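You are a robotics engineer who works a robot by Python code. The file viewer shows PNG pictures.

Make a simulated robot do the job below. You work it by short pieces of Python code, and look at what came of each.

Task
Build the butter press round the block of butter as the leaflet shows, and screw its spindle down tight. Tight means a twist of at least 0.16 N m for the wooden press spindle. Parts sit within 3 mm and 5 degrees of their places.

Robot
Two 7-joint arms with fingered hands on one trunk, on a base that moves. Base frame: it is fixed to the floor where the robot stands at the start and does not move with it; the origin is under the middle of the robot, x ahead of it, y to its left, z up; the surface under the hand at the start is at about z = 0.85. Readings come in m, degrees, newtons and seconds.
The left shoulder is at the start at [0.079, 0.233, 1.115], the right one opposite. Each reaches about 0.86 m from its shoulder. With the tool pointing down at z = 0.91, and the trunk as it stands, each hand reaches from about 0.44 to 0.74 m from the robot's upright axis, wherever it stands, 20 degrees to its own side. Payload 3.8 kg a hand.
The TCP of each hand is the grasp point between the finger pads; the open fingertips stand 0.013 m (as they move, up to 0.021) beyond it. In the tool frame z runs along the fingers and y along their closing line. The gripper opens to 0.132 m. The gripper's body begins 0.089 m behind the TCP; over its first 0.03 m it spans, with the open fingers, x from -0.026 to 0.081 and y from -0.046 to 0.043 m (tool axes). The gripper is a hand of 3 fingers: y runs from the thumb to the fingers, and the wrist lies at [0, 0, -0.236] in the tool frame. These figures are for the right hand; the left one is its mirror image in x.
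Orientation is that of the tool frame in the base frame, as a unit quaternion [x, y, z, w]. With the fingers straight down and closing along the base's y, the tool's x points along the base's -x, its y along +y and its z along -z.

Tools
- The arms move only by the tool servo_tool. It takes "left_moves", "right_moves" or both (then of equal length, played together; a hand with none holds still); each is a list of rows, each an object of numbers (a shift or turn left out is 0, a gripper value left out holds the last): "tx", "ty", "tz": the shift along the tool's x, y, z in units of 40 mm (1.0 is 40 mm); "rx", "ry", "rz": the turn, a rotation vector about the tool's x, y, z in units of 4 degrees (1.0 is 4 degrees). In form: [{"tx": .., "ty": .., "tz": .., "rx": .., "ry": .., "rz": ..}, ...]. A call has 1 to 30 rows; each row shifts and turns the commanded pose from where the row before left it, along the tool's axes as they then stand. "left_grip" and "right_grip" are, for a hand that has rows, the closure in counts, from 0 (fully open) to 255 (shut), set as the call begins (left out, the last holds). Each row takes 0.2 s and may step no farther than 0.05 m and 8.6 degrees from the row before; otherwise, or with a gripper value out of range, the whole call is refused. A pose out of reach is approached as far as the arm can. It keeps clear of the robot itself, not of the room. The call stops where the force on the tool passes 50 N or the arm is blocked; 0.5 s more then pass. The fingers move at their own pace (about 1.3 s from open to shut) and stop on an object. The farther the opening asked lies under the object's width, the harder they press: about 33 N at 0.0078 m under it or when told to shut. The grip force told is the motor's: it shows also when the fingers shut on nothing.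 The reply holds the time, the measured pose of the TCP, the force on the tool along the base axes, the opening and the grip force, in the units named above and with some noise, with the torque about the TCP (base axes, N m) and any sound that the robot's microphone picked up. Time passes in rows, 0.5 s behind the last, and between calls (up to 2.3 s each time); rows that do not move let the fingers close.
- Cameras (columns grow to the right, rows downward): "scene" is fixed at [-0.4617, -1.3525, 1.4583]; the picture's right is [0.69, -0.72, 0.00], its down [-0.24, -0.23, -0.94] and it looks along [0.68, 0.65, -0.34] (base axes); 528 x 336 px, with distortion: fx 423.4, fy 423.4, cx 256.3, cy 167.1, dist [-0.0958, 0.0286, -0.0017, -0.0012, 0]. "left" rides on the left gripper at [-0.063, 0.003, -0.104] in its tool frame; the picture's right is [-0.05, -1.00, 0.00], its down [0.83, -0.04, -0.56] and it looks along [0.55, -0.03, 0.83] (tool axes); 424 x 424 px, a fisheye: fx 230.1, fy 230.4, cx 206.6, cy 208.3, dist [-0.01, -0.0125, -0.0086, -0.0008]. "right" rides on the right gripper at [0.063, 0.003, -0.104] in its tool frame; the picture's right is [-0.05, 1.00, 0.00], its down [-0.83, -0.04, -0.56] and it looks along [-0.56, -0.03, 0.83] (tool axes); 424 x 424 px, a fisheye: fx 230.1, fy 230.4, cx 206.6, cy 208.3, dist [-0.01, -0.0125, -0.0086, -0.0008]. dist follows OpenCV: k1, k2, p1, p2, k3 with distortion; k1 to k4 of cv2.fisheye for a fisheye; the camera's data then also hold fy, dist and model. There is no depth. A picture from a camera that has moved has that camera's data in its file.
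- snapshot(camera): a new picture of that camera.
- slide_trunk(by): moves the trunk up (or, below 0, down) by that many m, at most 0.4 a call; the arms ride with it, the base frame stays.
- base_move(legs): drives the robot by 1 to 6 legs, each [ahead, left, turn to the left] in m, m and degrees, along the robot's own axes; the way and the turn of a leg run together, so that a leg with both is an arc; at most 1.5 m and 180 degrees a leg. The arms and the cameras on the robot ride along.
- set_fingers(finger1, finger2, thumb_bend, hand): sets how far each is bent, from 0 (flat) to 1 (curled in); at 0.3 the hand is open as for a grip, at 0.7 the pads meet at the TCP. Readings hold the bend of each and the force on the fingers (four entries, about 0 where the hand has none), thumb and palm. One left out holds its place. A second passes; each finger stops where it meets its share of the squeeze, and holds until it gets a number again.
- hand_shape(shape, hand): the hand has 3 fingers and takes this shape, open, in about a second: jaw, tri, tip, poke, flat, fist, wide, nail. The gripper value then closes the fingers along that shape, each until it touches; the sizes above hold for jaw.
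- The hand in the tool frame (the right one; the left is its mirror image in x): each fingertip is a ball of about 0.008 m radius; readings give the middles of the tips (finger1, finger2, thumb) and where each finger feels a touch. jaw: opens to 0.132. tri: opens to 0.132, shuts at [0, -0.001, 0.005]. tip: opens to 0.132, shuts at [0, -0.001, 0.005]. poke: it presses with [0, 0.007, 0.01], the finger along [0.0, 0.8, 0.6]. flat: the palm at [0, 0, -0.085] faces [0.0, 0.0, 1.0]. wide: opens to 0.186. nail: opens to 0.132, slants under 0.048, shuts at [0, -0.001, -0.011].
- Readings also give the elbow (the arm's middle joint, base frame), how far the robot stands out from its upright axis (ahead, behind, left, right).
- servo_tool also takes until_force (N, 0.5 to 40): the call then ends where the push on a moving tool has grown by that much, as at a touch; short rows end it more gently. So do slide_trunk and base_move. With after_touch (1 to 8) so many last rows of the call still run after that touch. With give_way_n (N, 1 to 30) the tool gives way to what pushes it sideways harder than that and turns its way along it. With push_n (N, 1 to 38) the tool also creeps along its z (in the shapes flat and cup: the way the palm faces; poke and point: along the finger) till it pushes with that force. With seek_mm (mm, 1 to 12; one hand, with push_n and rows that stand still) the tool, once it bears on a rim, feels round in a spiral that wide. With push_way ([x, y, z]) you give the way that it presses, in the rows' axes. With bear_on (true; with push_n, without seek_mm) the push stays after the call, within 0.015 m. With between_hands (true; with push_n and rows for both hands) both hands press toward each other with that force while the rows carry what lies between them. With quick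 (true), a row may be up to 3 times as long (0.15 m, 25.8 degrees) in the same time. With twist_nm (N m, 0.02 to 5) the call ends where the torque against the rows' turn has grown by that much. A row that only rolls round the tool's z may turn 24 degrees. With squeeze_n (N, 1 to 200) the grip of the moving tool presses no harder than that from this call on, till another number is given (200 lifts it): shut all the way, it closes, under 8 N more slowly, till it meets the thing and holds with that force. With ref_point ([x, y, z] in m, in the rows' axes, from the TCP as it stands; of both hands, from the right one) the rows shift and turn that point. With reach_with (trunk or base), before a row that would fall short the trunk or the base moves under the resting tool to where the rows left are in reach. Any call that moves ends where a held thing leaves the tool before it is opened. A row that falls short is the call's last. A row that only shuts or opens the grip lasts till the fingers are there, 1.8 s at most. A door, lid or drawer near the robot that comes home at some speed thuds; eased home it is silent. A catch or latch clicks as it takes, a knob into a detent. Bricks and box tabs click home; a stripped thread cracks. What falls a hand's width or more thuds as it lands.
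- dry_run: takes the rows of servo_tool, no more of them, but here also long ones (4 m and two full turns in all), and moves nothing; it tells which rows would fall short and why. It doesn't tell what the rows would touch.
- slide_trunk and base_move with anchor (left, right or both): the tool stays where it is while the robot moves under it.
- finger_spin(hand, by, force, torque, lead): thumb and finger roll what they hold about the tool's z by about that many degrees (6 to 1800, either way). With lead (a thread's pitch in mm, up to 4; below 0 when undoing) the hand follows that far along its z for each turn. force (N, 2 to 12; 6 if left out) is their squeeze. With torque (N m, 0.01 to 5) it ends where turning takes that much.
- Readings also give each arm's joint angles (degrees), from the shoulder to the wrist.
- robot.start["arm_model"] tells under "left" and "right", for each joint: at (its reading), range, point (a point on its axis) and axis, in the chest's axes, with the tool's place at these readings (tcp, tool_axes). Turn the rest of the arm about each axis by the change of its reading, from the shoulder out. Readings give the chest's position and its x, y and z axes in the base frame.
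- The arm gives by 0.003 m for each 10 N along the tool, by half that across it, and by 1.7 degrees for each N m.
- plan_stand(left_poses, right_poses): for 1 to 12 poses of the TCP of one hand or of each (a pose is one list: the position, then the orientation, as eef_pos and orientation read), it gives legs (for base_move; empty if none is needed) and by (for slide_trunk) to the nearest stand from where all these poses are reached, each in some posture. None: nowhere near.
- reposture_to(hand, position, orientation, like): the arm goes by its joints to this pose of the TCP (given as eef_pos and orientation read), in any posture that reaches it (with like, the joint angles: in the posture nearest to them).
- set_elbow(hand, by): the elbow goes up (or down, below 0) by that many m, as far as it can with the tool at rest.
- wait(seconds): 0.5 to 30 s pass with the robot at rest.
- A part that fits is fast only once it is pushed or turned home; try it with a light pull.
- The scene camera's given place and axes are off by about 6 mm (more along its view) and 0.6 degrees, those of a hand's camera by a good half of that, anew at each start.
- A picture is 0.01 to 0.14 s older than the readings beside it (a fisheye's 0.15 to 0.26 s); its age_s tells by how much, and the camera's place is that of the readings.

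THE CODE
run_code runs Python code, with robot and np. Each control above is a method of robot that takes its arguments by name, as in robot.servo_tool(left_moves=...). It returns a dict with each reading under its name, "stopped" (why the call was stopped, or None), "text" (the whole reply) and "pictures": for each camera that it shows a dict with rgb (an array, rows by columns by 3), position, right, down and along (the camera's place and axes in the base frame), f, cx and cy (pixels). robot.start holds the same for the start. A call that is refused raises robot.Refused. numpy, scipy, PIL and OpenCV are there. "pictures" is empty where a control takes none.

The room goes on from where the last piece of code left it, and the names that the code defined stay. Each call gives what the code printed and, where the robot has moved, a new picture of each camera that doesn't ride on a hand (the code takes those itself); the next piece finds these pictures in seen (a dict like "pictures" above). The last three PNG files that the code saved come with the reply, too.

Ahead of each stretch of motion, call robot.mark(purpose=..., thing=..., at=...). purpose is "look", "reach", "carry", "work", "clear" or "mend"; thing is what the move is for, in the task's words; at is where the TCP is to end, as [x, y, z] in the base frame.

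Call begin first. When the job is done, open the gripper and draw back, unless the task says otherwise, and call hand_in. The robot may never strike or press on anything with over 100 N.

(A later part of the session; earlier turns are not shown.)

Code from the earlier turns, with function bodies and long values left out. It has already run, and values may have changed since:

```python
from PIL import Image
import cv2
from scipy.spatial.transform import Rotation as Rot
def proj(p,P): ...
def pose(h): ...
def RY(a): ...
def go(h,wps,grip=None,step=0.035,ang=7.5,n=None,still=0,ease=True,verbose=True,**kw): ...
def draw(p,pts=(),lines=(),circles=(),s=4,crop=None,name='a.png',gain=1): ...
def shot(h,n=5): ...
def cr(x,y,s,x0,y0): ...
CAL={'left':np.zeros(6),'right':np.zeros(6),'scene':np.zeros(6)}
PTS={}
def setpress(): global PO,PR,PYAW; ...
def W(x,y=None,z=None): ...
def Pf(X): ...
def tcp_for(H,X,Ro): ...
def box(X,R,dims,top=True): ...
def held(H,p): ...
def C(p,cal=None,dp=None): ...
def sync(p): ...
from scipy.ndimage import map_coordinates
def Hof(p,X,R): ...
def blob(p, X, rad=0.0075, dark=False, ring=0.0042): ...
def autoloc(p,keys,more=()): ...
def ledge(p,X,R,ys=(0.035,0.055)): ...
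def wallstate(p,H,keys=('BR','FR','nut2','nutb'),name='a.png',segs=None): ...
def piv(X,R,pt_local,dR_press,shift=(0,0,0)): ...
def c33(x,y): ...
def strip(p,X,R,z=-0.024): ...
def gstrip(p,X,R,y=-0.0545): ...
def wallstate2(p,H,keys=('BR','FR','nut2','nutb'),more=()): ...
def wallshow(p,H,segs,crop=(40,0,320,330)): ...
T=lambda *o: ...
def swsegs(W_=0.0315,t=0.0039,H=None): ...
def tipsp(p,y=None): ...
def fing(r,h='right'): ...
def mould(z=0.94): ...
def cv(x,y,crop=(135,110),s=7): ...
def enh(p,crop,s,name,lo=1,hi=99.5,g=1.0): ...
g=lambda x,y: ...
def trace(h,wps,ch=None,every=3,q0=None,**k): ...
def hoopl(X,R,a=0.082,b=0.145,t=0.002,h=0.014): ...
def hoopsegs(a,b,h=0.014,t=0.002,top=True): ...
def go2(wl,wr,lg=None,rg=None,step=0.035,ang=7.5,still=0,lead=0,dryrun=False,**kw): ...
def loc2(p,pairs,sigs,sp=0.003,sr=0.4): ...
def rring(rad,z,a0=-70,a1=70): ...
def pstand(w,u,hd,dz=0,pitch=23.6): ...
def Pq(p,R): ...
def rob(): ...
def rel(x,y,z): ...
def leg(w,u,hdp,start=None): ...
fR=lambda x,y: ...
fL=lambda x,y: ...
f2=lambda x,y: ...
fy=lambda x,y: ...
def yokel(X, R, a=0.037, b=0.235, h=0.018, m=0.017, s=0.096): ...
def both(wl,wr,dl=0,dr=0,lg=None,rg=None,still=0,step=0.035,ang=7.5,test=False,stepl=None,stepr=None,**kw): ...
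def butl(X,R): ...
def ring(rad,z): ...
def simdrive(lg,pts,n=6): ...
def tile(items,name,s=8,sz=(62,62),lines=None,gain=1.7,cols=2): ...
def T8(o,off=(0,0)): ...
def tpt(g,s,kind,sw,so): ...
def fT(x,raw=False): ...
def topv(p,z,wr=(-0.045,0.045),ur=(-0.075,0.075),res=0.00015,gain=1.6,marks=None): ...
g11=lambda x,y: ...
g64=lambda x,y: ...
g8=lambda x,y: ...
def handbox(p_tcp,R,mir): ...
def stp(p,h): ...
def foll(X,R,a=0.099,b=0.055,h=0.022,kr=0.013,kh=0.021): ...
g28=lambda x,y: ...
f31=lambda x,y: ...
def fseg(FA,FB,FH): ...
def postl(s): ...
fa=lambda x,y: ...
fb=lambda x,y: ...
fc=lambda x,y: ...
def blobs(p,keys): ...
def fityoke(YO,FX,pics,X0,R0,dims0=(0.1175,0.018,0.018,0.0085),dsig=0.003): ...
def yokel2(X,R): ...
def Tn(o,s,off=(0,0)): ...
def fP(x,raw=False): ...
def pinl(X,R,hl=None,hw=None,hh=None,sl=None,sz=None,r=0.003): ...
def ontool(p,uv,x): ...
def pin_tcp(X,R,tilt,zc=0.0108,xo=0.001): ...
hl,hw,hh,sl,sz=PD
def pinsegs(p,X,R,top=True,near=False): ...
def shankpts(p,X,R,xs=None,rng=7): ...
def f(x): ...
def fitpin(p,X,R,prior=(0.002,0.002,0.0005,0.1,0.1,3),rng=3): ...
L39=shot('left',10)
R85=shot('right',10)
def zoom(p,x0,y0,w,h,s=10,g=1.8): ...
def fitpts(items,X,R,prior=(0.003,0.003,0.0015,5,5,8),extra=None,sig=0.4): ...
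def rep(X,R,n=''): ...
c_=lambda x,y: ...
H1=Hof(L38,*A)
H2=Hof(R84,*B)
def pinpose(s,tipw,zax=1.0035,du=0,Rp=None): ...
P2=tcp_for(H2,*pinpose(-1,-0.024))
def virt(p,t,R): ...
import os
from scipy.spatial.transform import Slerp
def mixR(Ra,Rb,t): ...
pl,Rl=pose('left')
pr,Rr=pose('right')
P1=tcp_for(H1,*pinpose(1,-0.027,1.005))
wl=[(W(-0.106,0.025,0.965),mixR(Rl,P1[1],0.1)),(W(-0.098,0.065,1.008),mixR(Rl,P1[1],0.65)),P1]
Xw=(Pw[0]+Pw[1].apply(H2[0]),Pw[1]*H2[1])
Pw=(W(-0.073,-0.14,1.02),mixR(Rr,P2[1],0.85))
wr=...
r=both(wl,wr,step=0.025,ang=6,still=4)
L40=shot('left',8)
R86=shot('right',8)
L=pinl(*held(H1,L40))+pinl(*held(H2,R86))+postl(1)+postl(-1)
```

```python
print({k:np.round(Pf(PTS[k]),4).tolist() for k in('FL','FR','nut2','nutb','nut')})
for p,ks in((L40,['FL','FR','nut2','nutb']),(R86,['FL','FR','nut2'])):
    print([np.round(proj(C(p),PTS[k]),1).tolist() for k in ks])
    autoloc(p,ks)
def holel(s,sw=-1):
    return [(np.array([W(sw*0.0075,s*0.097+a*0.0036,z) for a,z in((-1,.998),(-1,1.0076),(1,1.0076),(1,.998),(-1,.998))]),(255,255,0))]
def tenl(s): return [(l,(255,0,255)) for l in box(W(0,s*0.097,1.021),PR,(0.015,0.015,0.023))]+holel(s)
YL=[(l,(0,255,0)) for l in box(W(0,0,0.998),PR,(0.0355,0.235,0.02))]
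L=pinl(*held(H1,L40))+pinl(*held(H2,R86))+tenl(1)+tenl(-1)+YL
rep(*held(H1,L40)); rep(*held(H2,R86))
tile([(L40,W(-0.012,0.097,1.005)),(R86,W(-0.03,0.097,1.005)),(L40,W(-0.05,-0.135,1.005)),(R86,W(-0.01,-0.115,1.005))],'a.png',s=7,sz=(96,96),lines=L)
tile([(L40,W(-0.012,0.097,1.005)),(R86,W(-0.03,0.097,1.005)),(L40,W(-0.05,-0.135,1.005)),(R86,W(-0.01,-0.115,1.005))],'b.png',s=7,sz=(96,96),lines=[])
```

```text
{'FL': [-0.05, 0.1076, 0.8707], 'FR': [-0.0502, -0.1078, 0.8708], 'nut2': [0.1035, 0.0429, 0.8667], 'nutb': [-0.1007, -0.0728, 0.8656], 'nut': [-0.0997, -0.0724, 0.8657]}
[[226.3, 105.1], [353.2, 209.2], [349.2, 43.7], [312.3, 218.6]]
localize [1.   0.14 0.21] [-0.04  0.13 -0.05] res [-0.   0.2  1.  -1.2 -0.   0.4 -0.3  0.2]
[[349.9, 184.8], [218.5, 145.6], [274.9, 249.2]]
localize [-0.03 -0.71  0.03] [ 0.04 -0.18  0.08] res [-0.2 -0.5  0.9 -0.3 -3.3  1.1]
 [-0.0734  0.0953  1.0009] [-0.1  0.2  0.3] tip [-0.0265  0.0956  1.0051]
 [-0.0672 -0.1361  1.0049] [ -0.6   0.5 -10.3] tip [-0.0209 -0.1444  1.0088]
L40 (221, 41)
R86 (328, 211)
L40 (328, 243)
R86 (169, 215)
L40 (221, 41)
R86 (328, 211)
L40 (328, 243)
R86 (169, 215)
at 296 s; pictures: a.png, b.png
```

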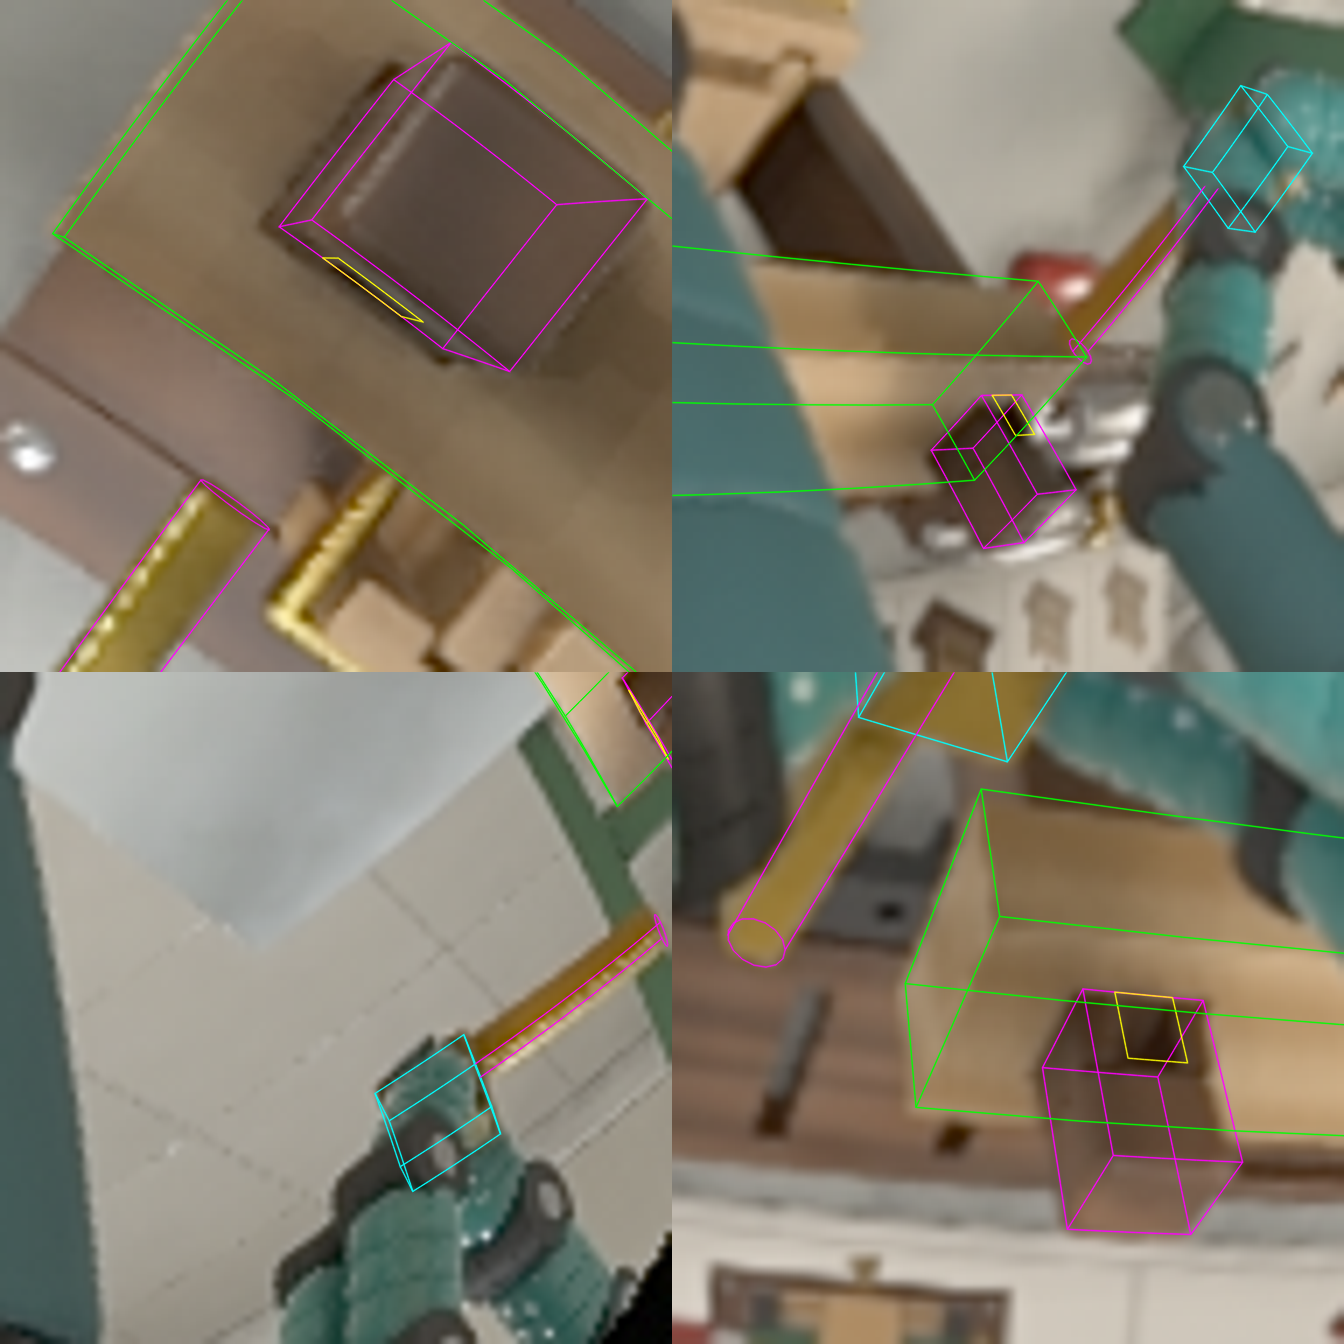

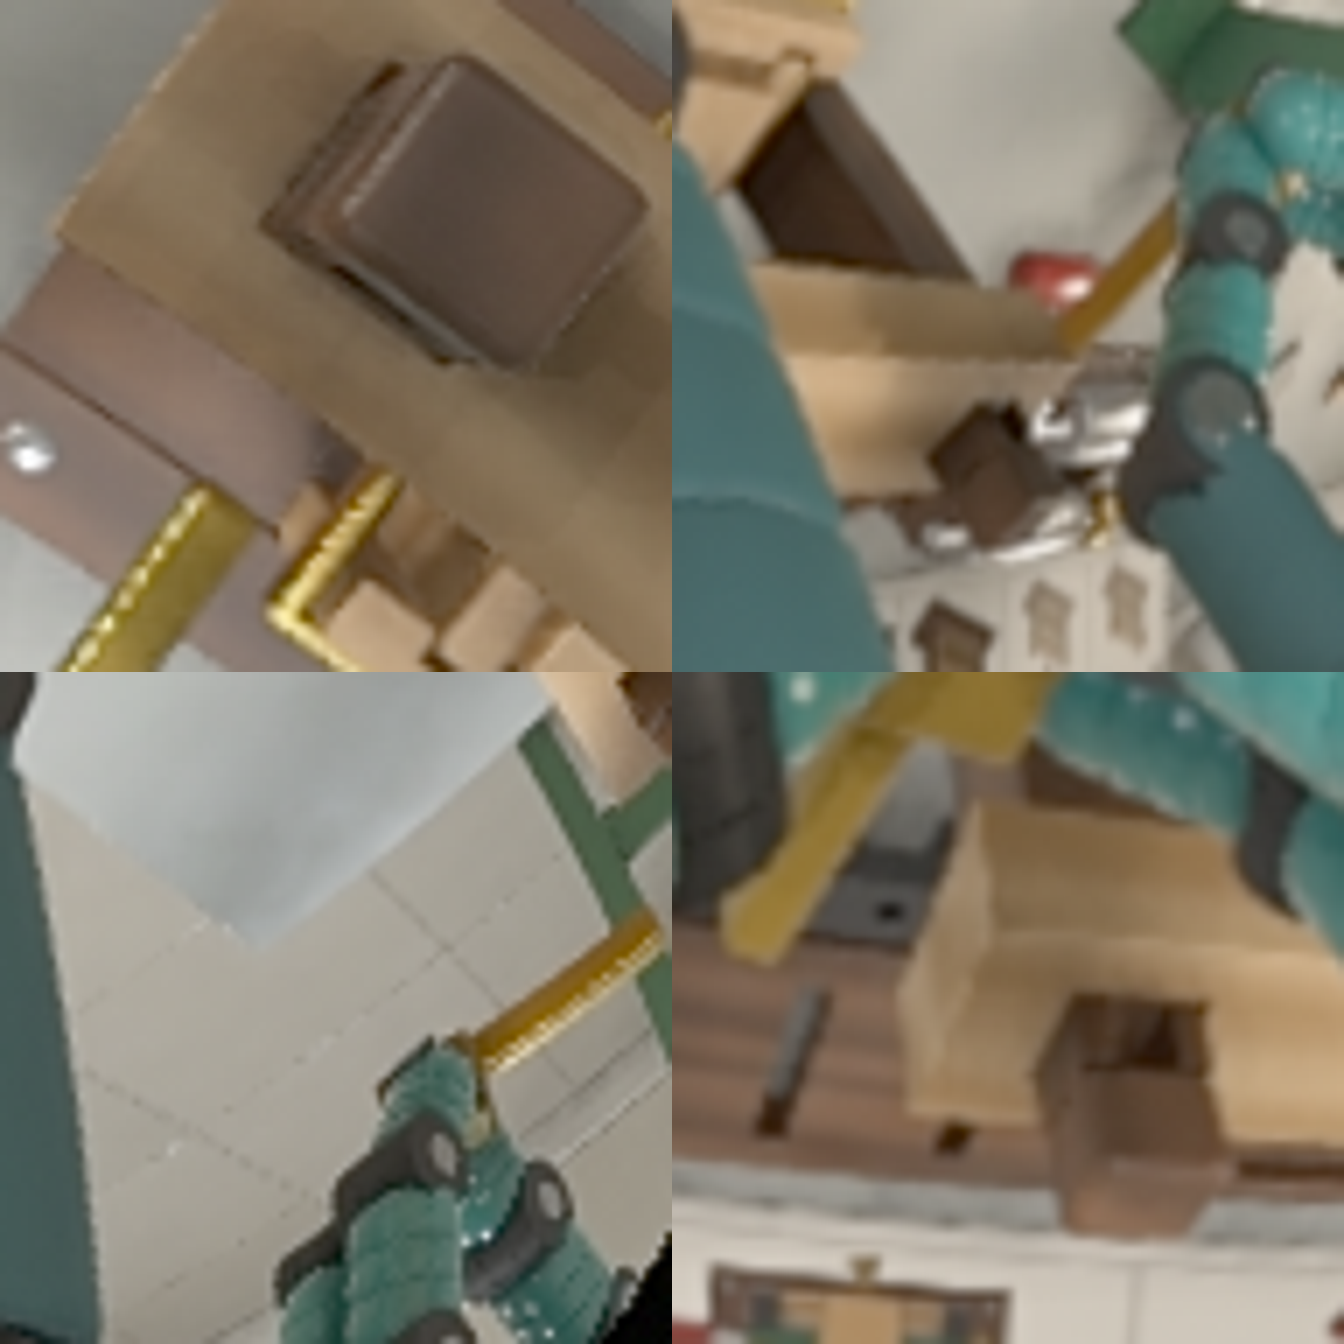

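```python
R86.pop('dp'); autoloc(R86,['FL','FR','nutb'])
L=pinl(*held(H1,L40))+pinl(*held(H2,R86))+tenl(1)+tenl(-1)+YL
rep(*held(H1,L40)); rep(*held(H2,R86))
tile([(R86,W(-0.03,0.097,1.005)),(R86,W(-0.01,-0.115,1.005))],'a.png',s=9,sz=(80,80),lines=L)
for p,(X,R) in((R86,held(H1,L40)),(L40,held(H2,R86))):
    s_=shankpts(p,X,R,xs=np.linspace(0.018,0.042,7),rng=7)
    c=C(p); P=X+R.apply([0.03,0,sz]); dz=(proj(c,P+[0,0,0.001])-proj(c,P))@s_[3][2]; dy=(proj(c,P+R.apply([0,0.001,0]))-proj(c,P))@s_[3][2]
    print(p['name'],[(round(float(a[3]),2),round(float(a[4]),1)) for a in s_],'px per mm z %.2f y %.2f'%(dz,dy))
print(np.round(Pf(C(R86)['position']),4),np.round(Pf(C(L40)['position']),4)); print(CAL)
```

```text
localize [ 0.27 -0.9   0.09] [ 0.12 -0.06  0.01] res [-0.8  0.1  0.3  0.2  0.2 -0.6]
 [-0.0734  0.0953  1.0009] [-0.1  0.2  0.3] tip [-0.0265  0.0956  1.0051]
 [-0.0676 -0.1356  1.0046] [ -0.5   0.6 -10.2] tip [-0.0213 -0.1438  1.0085]
R86 (344, 219)
R86 (176, 224)
R86 [(2.1, 6.3), (1.25, 7.4), (1.3, 7.5), (1.55, 7.4), (2.95, 8.2), (3.15, 7.8), (3.25, 7.6)] px per mm z -0.69 y -0.28
L40 [(-0.55, 6.8), (-0.55, 6.6), (-0.55, 6.8), (-0.55, 6.8), (-0.45, 6.6), (-0.4, 6.7), (-0.45, 7.0)] px per mm z 0.71 y -0.33
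[-0.1374 -0.166   1.1132] [-0.0159  0.1114  1.1213]
{'left': array([ 0.0006, -0.0007, -0.0013,  0.0012, -0.0015,  0.0076]), 'right': array([-0.0003, -0.0034,  0.0041,  0.    ,  0.0041, -0.0014]), 'scene': array([-0.0011, -0.0027,  0.0025, -0.0112,  0.0005, -0.0022])}
at 296 s; pictures: a.png
```

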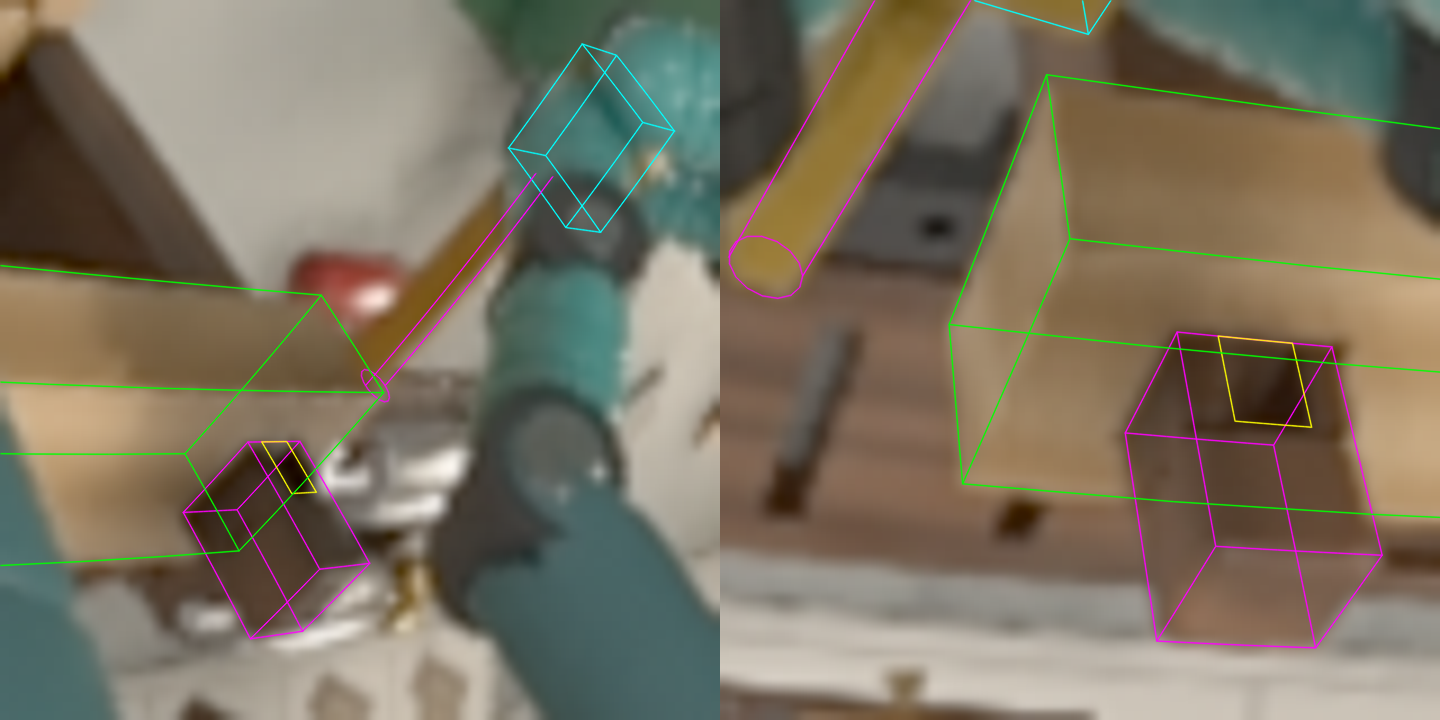

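```python
X,R=held(H1,L40); c=C(R86)
# rectified strip along the shank
def strip(p,X,R,x0=0.006,x1=0.056,half=9,s=14):
    c=C(p); xs=np.linspace(x0,x1,int(np.linalg.norm(proj(c,X+R.apply([x0,0,sz]))-proj(c,X+R.apply([x1,0,sz])))*s))
    P=X+R.apply(np.stack([xs,0*xs,0*xs+sz],1)); uv=proj(c,P); t=proj(c,P+R.apply([1e-4,0,0]))-uv; t/=np.linalg.norm(t,axis=1)[:,None]; n=np.stack([-t[:,1],t[:,0]],1)
    ss=np.arange(-half*s,half*s+1)/s; Q=uv[None]+ss[:,None,None]*n[None]
    im=np.stack([map_coordinates(np.asarray(p['rgb'],float)[...,k],[Q[...,1],Q[...,0]],order=3,mode='nearest') for k in range(3)],-1)
    return xs,ss,im
xs,ss,im=strip(R86,X,R)
v=np.clip(255*(np.clip(im,0,255)/255)**(1/1.8),0,255).astype(np.uint8).copy()
for k in range(-8,9,2): cv2.line(v,(0,int((k+9)*14)),(12 if k else v.shape[1],int((k+9)*14)),(255,0,255),1)
for x in np.arange(0.01,0.056,0.01): i=int(np.argmin(abs(xs-x))); cv2.line(v,(i,0),(i,12),(0,255,255),1)
Image.fromarray(v).resize((v.shape[1]*2,v.shape[0]*2)).save('a.png')
for x in np.arange(0.016,0.047,0.003):
    i=int(np.argmin(abs(xs-x))); pr=im[:,i-7:i+8].mean(1); g=np.log(pr[:,1]+5)-np.log(pr[:,2]+5); b=pr[:,2]
    w=g>(g.max()+np.median(g))/2; lo=b.min(); 
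    j=int(np.argmax(g)); a_=j; b_=j
    while a_>0 and b[a_]<(lo+b[max(0,j-60):j].max())/2: a_-=1
    while b_<len(b)-1 and b[b_]<(lo+b[j:j+60].max())/2: b_+=1
    print(round(x,3),'chroma %.2f w %.1f'%(ss[w].mean(),w.sum()/14),'blue edges %.2f %.2f c %.2f'%(ss[a_],ss[b_],(ss[a_]+ss[b_])/2))
draw(c,circles=[(t,0.008) for t in tipsp(L40)],lines=pinl(X,R),s=12,crop=(374,205,424,285),name='b.png',gain=1.7)
```

```text
0.016 chroma 2.36 w 2.2 blue edges 1.29 3.93 c 2.61
0.019 chroma 1.46 w 3.9 blue edges -0.64 4.07 c 1.71
0.022 chroma 1.43 w 3.9 blue edges -1.07 4.14 c 1.54
0.025 chroma 1.43 w 3.6 blue edges -1.21 4.14 c 1.46
0.028 chroma 1.68 w 3.6 blue edges -1.07 4.36 c 1.64
0.031 chroma 1.89 w 3.9 blue edges -1.00 4.50 c 1.75
0.034 chroma 2.04 w 3.9 blue edges -0.93 4.57 c 1.82
0.037 chroma 1.93 w 3.6 blue edges -0.86 4.79 c 1.96
0.04 chroma 2.46 w 4.1 blue edges -0.50 5.29 c 2.39
0.043 chroma 2.57 w 4.1 blue edges 0.36 5.43 c 2.89
0.046 chroma 2.43 w 3.8 blue edges 0.07 4.86 c 2.46
at 296 s; pictures: a.png, b.png
```

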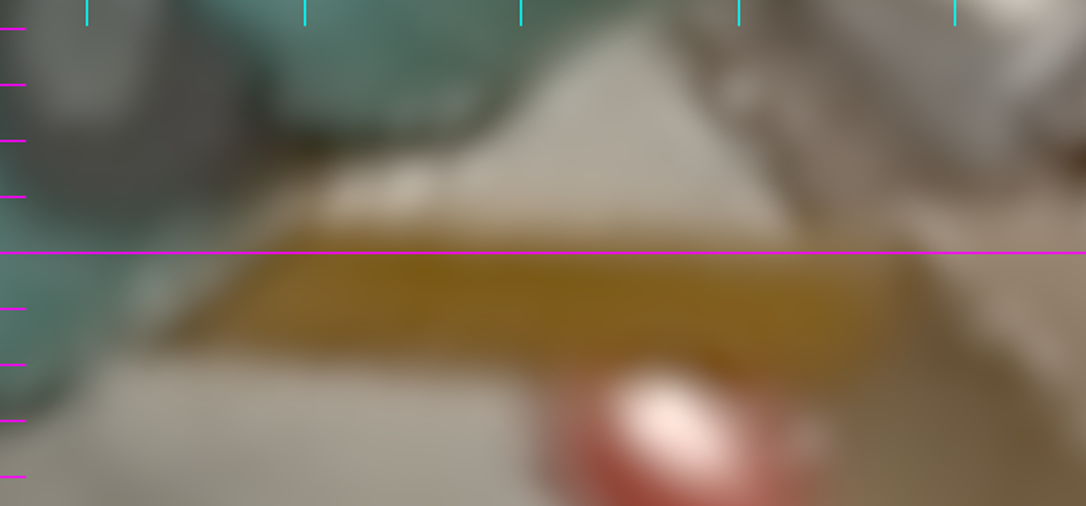

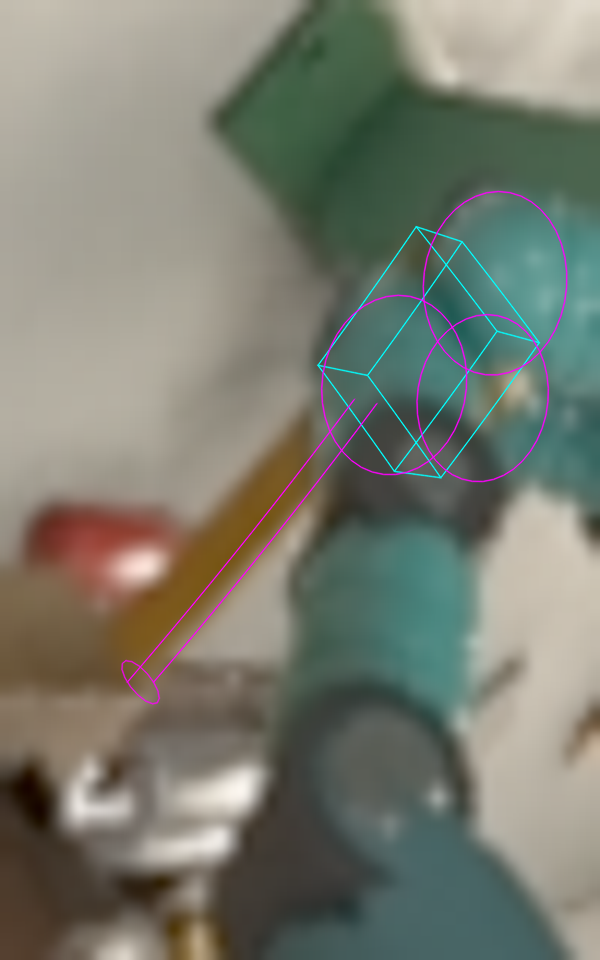

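```python
def linept(p,X,R,x,off):
    c=C(p); P=X+R.apply([x,0,sz]); uv=proj(c,P); t=proj(c,P+R.apply([1e-4,0,0]))-uv; t/=np.linalg.norm(t); n=np.array([-t[1],t[0]])
    return (p,[x,0,sz],uv+n*off,n)
X,R=held(H1,L40)
c_=lambda x,y:cr(x,y,10,175,105)
# shift of the pin in the picture between L39 and L40
def shift(a,b,box_):
    x0,y0,x1,y1=box_; f=lambda p:((lambda q:(q[...,0]+q[...,1])/2-q[...,2])(np.asarray(p['rgb'],float)))
    return [ (round(float(u[3]),2),round(float(v[3]),2)) for u,v in zip(shankpts(a,*held(H1,a)),shankpts(b,*held(H1,b)))]
print(shift(L39,L40,(0,0,0,0)))
it=[(L40,[hl/2,hw/2,hh],c_(245,655)),(L40,[hl/2,-hw/2,hh],c_(468,790)),(L40,[-hl/2,hw/2,hh],c_(88,880)),(L40,[-hl/2,-hw/2,hh],c_(285,1018)),(L40,[hl/2,hw/2,0],c_(292,553)),(L40,[hl/2,-hw/2,0],c_(478,675))]
it+=[(L40,[a[0],0,sz],a[1],a[2]) for a in shankpts(L39,*held(H1,L39))]
it+=[linept(R86,X,R,x,o) for x,o in((.019,1.35),(.022,1.45),(.025,1.46),(.028,1.64),(.031,1.8),(.034,1.9),(.037,2.0),(.043,2.35))]
A2=fitpts(it,X,R,prior=(0.003,0.003,0.003,5,5,5)); rep(*A2)
tip=c_(787,78); xs=np.linspace(0.04,0.052,121); d=np.linalg.norm(proj(C(L40),A2[0]+A2[1].apply(np.stack([xs,0*xs,0*xs+sz],1)))-tip,axis=1); print('tip x',xs[d.argmin()],d.min())
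X2,R2=held(H2,R86); xs,ss,im=strip(L40,X2,R2)
v=np.clip(255*(np.clip(im,0,255)/255)**(1/1.8),0,255).astype(np.uint8).copy(); cv2.line(v,(0,126),(v.shape[1],126),(255,0,255),1)
for x in np.arange(0.01,0.056,0.01): i=int(np.argmin(abs(xs-x))); cv2.line(v,(i,0),(i,12),(0,255,255),1)
Image.fromarray(v).resize((v.shape[1]*2,v.shape[0]*2)).save('b.png')
tile([(L40,A2[0]+A2[1].apply([0.02,0,0.005])),(R86,A2[0]+A2[1].apply([0.02,0,0.005]))],'a.png',s=6,sz=(120,120),lines=pinl(*A2)+tenl(1))
```

```text
[(0.5, 0.25), (0.15, -0.15), (0.2, -0.3), (0.2, -0.55), (-0.05, -0.8), (-0.05, -1.0), (-0.1, -1.7), (-0.3, -1.6)]
res [ 0.7 -0.4 -0.8 -0.5  0.2  0.8  0.2 -0.8 -0.1  0.5 -0.   0.5 -0.5 -0.1
 -0.2 -0.2  0.1  0.1  0.2  0.4  0.2  0.1  0.1  0.  -0.1 -0.2 -0.2 -0.5] sd [0.2 0.2 0.5 0.9 0.9 0.3]
 [-0.0744  0.0951  0.9993] [-0.2  1.6  0.1] tip [-0.0274  0.0952  1.0024]
tip x 0.0474 0.8976914290369044
L40 (164, 94)
R86 (304, 184)
at 296 s; pictures: b.png, a.png
```

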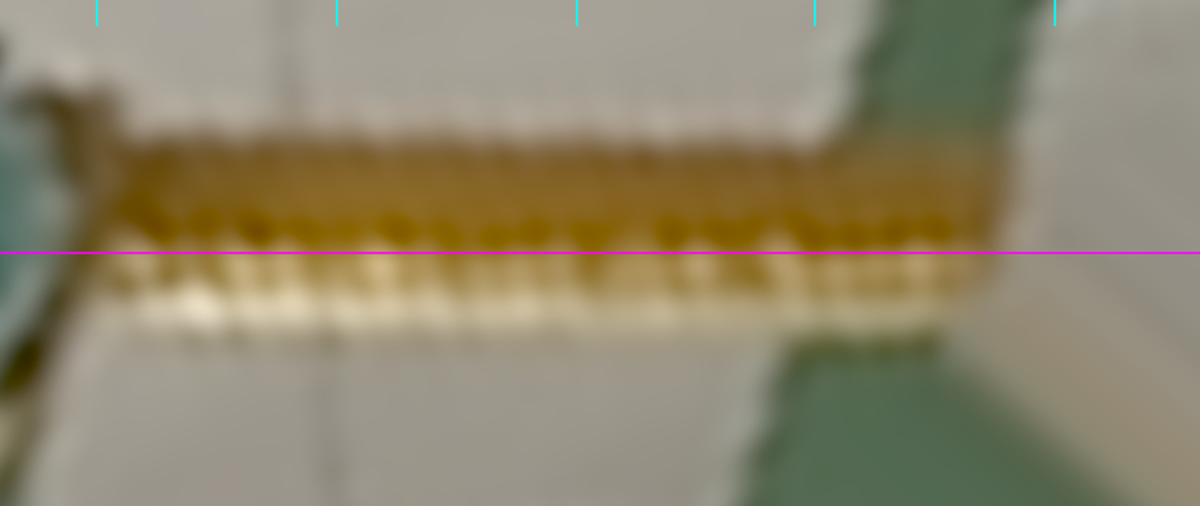

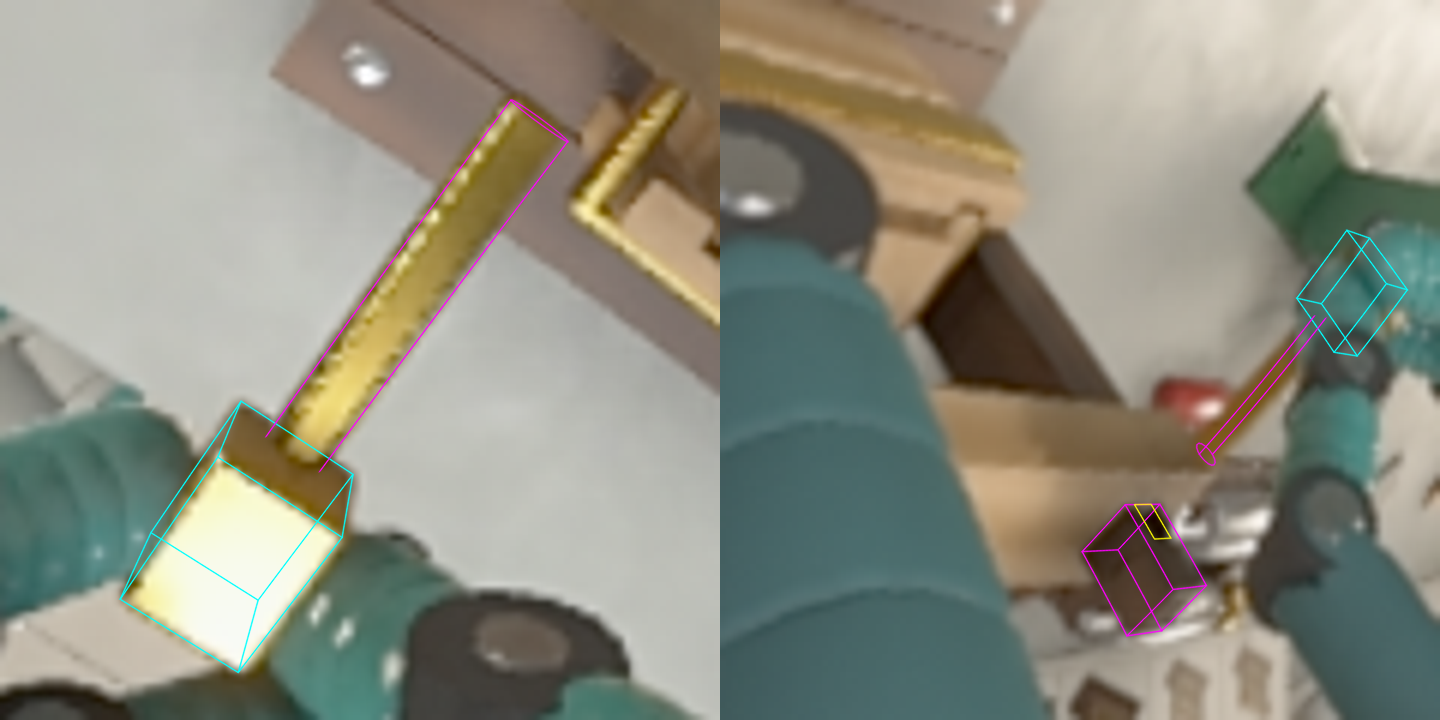

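```python
X,R=A2; M=X+R.apply([0.03,0,sz]); R=R*RY(0.6); X=M-R.apply([0.03,0,sz]); rep(X,R)
H1=Hof(L40,X,R)
X2,R2=held(H2,R86); M=X2+R2.apply([0.03,0,sz])+[0,0,-0.0006]; R2=R2*RY(-0.5); H2=Hof(R86,M-R2.apply([0.03,0,sz]),R2)
sync(L40)
Pa=tcp_for(H1,*pinpose(1,-0.022,1.0037,du=-0.0004)); Pb=tcp_for(H1,*pinpose(1,-0.012,1.0036,du=-0.0004))
robot.mark(purpose='carry',thing='pin',at=[float(v) for v in Pb[0]])
r=go('left',[Pa,Pb],step=0.005,ang=1.5,still=3,until_force=3)
L41=shot('left',8);R87=shot('right',8);L41['name']='L41';R87['name']='R87'
autoloc(L41,['FL','FR','nut2','nutb']); autoloc(R87,['FL','FR','nutb'])
rep(*held(H1,L41))
L=pinl(*held(H1,L41))+tenl(1)
tile([(L41,W(-0.010,0.097,1.005)),(R87,W(-0.02,0.097,1.005))],'a.png',s=10,sz=(70,70),lines=L)
tile([(L41,W(-0.010,0.097,1.005)),(R87,W(-0.02,0.097,1.005))],'b.png',s=10,sz=(70,70),lines=[])
```

```text
[-0.0745  0.0951  0.9996] [-0.2  2.2  0.1] tip [-0.0274  0.0952  1.0022]
left t 298.0 stop None p [ 0.3525 -0.4897  1.0145] q [-0.192   0.9791  0.066   0.008 ] F [-0.6, -0.1, -0.2] M [0.05, 0.01, 0.02] open 0.0046 gf 18.0 J [141.0, 31.4, -84.0, 94.8, -57.7, 90.3, 51.6]
localize [ 0.59  0.2  -0.03] [-0.15  0.12 -0.06] res [-0.1 -0.2  5.8 -2.4 -0.4  0.6 -0.1  5.4]
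localize [ 0.24 -0.87  0.08] [ 0.12 -0.05  0.  ] res [-0.6  0.1  0.2  0.1  0.1 -0.5]
 [-0.0594  0.0975  0.9995] [-0.2  0.   0.1] tip [-0.0125  0.0977  1.0038]
L41 (223, 76)
R87 (347, 230)
L41 (223, 76)
R87 (347, 230)
at 298 s; pictures: scene, a.png, b.png
```

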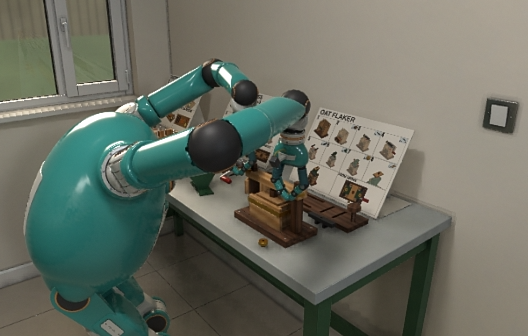

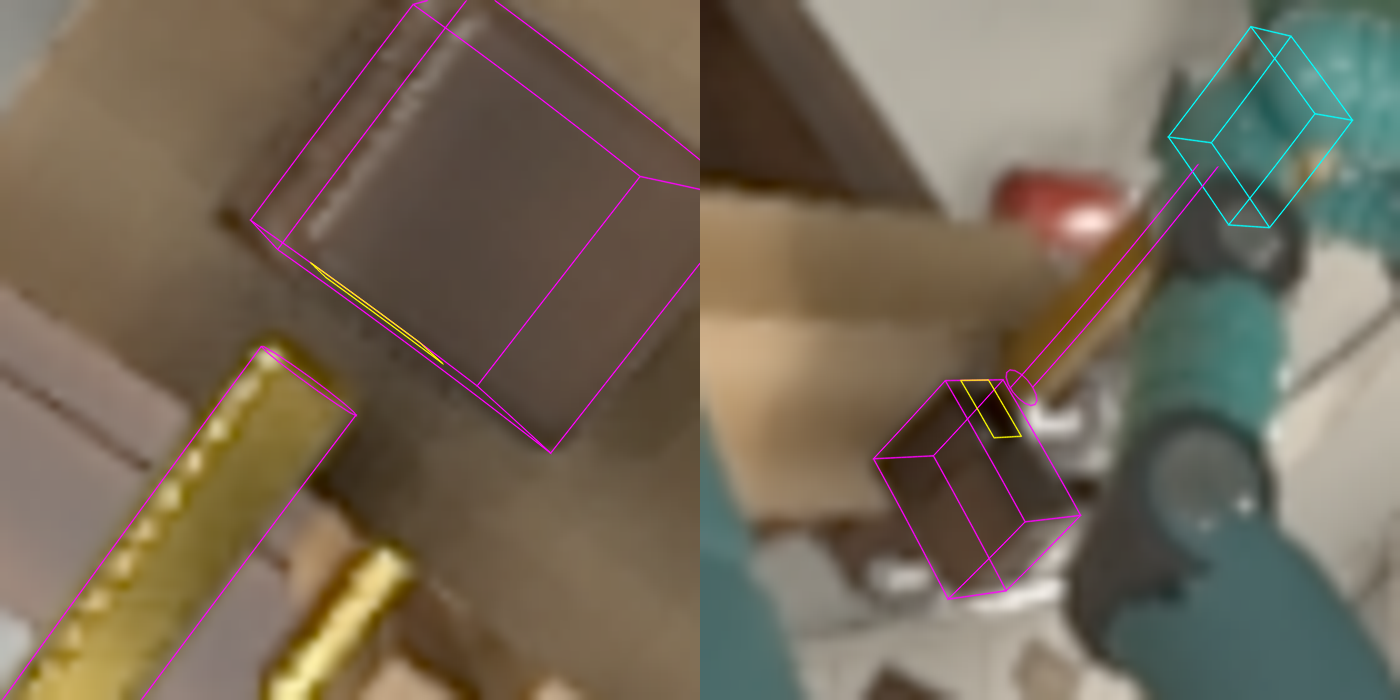

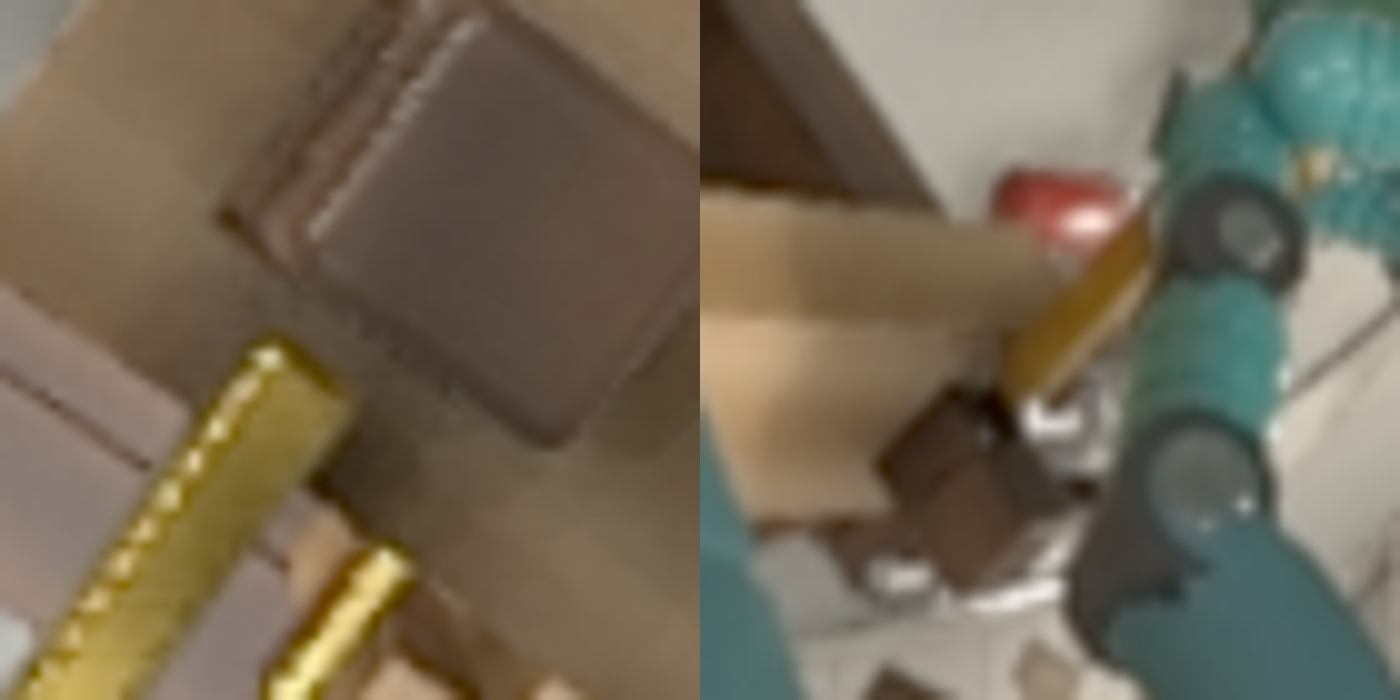

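```python
L41.pop('dp'); autoloc(L41,['FL','nut2'])
def rect(p,z,w0,w1,u0,u1,s=25,g=1.8,lines=()):
    ws=np.arange(w1,w0,-0.001/s); us=np.arange(u1,u0,-0.001/s); Wg,Ug=np.meshgrid(ws,us,indexing='ij')
    uv=proj(C(p),W(np.stack([Wg,Ug,0*Wg+z],-1).reshape(-1,3))).reshape(*Wg.shape,2)
    im=np.stack([map_coordinates(np.asarray(p['rgb'],float)[...,k],[uv[...,1],uv[...,0]],order=3,mode='nearest') for k in range(3)],-1)
    v=np.clip(255*(np.clip(im,0,255)/255)**(1/g),0,255).astype(np.uint8).copy()
    for u in np.arange(np.ceil(u0*1e3),u1*1e3):
        x=int((u1*1e3-u)*s); cv2.line(v,(x,0),(x,16 if u%5==0 else 7),(0,255,255),1)
        if u%5==0: cv2.putText(v,'%d'%u,(x-12,30),0,0.45,(0,255,255),1)
    for w in np.arange(np.ceil(w0*1e3),w1*1e3):
        y=int((w1*1e3-w)*s); cv2.line(v,(0,y),(16 if w%5==0 else 7,y),(0,255,255),1)
        if w%5==0: cv2.putText(v,'%d'%w,(18,y+4),0,0.45,(0,255,255),1)
    for u in lines:
        x=int((u1-u)*1e3*s)
        for y in range(0,v.shape[0],24): cv2.line(v,(x,y),(x,y+6),(255,0,255),1)
    return v
X,R=held(H1,L41); rep(X,R)
Image.fromarray(np.hstack([rect(L41,1.0036,-0.03,0.012,0.085,0.109,s=20,lines=(0.094,0.100)),rect(L41,1.020,-0.03,0.012,0.085,0.109,s=20,lines=(0.0895,0.1045)),rect(L41,0.998,-0.03,0.012,0.085,0.109,s=20,lines=(0.0895,0.1045))])).save('a.png')
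xs,ss,im=strip(R87,X,R)
v=np.clip(255*(np.clip(im,0,255)/255)**(1/1.8),0,255).astype(np.uint8).copy(); cv2.line(v,(0,126),(v.shape[1],126),(255,0,255),1)
Image.fromarray(v).resize((v.shape[1]*2,v.shape[0]*2)).save('b.png')
```

```text
localize [0.57 0.21 0.56] [-0.06  0.02  0.06] res [ 0.2 -0.1 -0.2  0.3]
 [-0.0597  0.0977  0.9989] [-0.1  0.  -0. ] tip [-0.0128  0.0977  1.0033]
at 298 s; pictures: a.png, b.png
```

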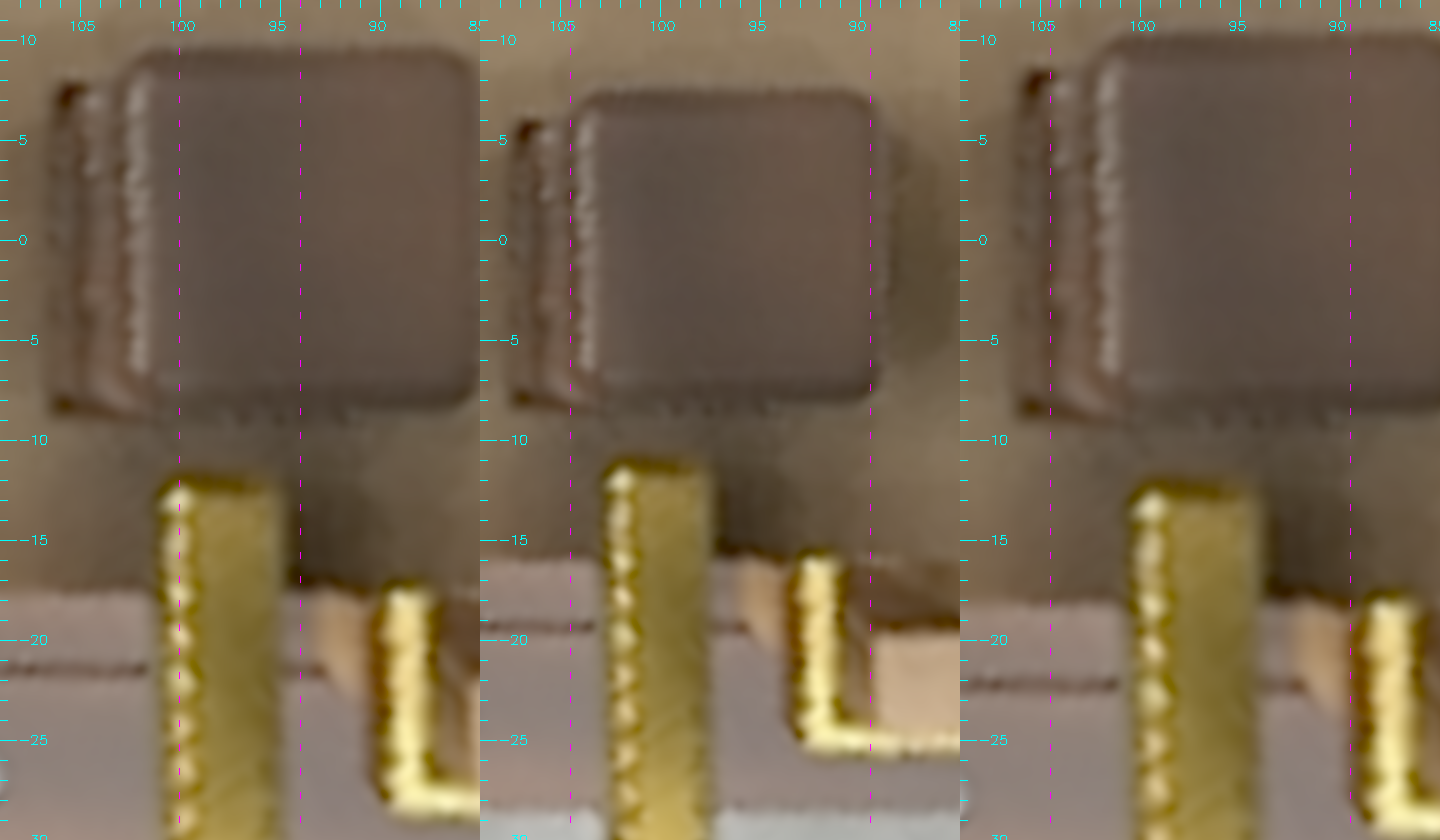

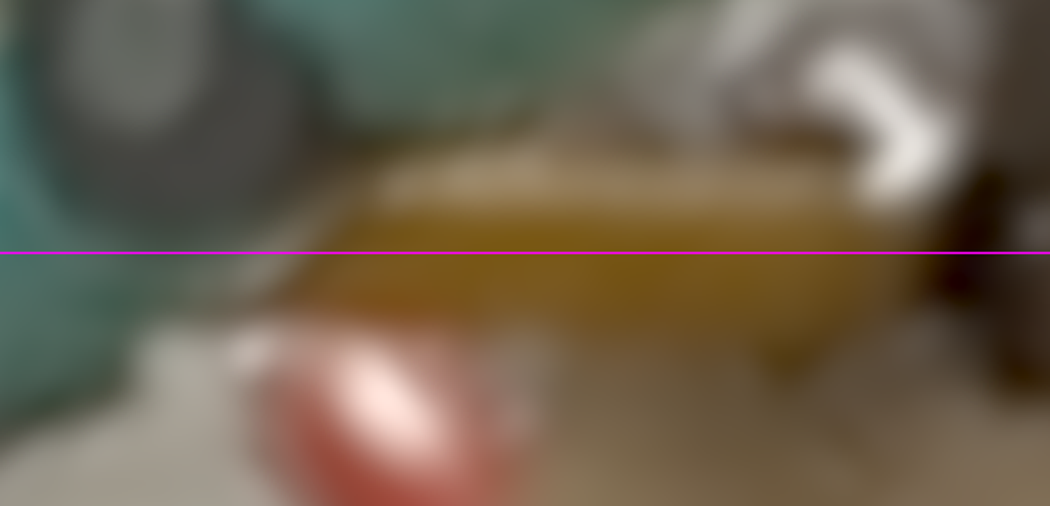

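```python
sync(L41); p0,R0=pose('left')
d=PR.apply([0.002,-0.0012,-0.0002])
r=go('left',[(p0+d,R0)],n=1,still=3,until_force=3)
L42=shot('left',8);R88=shot('right',8);L42['name']='L42';R88['name']='R88'
autoloc(L42,['FL','nut2']); R88['dp']=R87['dp']
X,R=held(H1,L42); rep(X,R)
Image.fromarray(np.hstack([rect(L42,1.0036,-0.03,0.012,0.085,0.109,s=20,lines=(0.094,0.100)),rect(L42,1.020,-0.03,0.012,0.085,0.109,s=20,lines=(0.0895,0.1045))])).save('a.png')
tile([(R88,W(-0.02,0.097,1.005)),(R87,W(-0.02,0.097,1.005))],'b.png',s=12,sz=(50,50),lines=holel(1))
```

```text
left t 299.0 stop None p [ 0.3535 -0.4913  1.0171] q [-0.192   0.9791  0.066   0.008 ] F [-0.5, -0.2, -0.1] M [0.01, 0.02, 0.0] open 0.0046 gf 17.7 J [141.0, 31.3, -84.0, 94.2, -57.8, 90.6, 51.2]
localize [0.48 0.78 0.34] [-0.1   0.03  0.08] res [0.1 0.  0.  0.2]
 [-0.0572  0.0963  1.0001] [-0.   0.1 -0. ] tip [-0.0102  0.0963  1.0044]
R88 (357, 240)
R87 (357, 240)
at 299 s; pictures: scene, a.png, b.png
```

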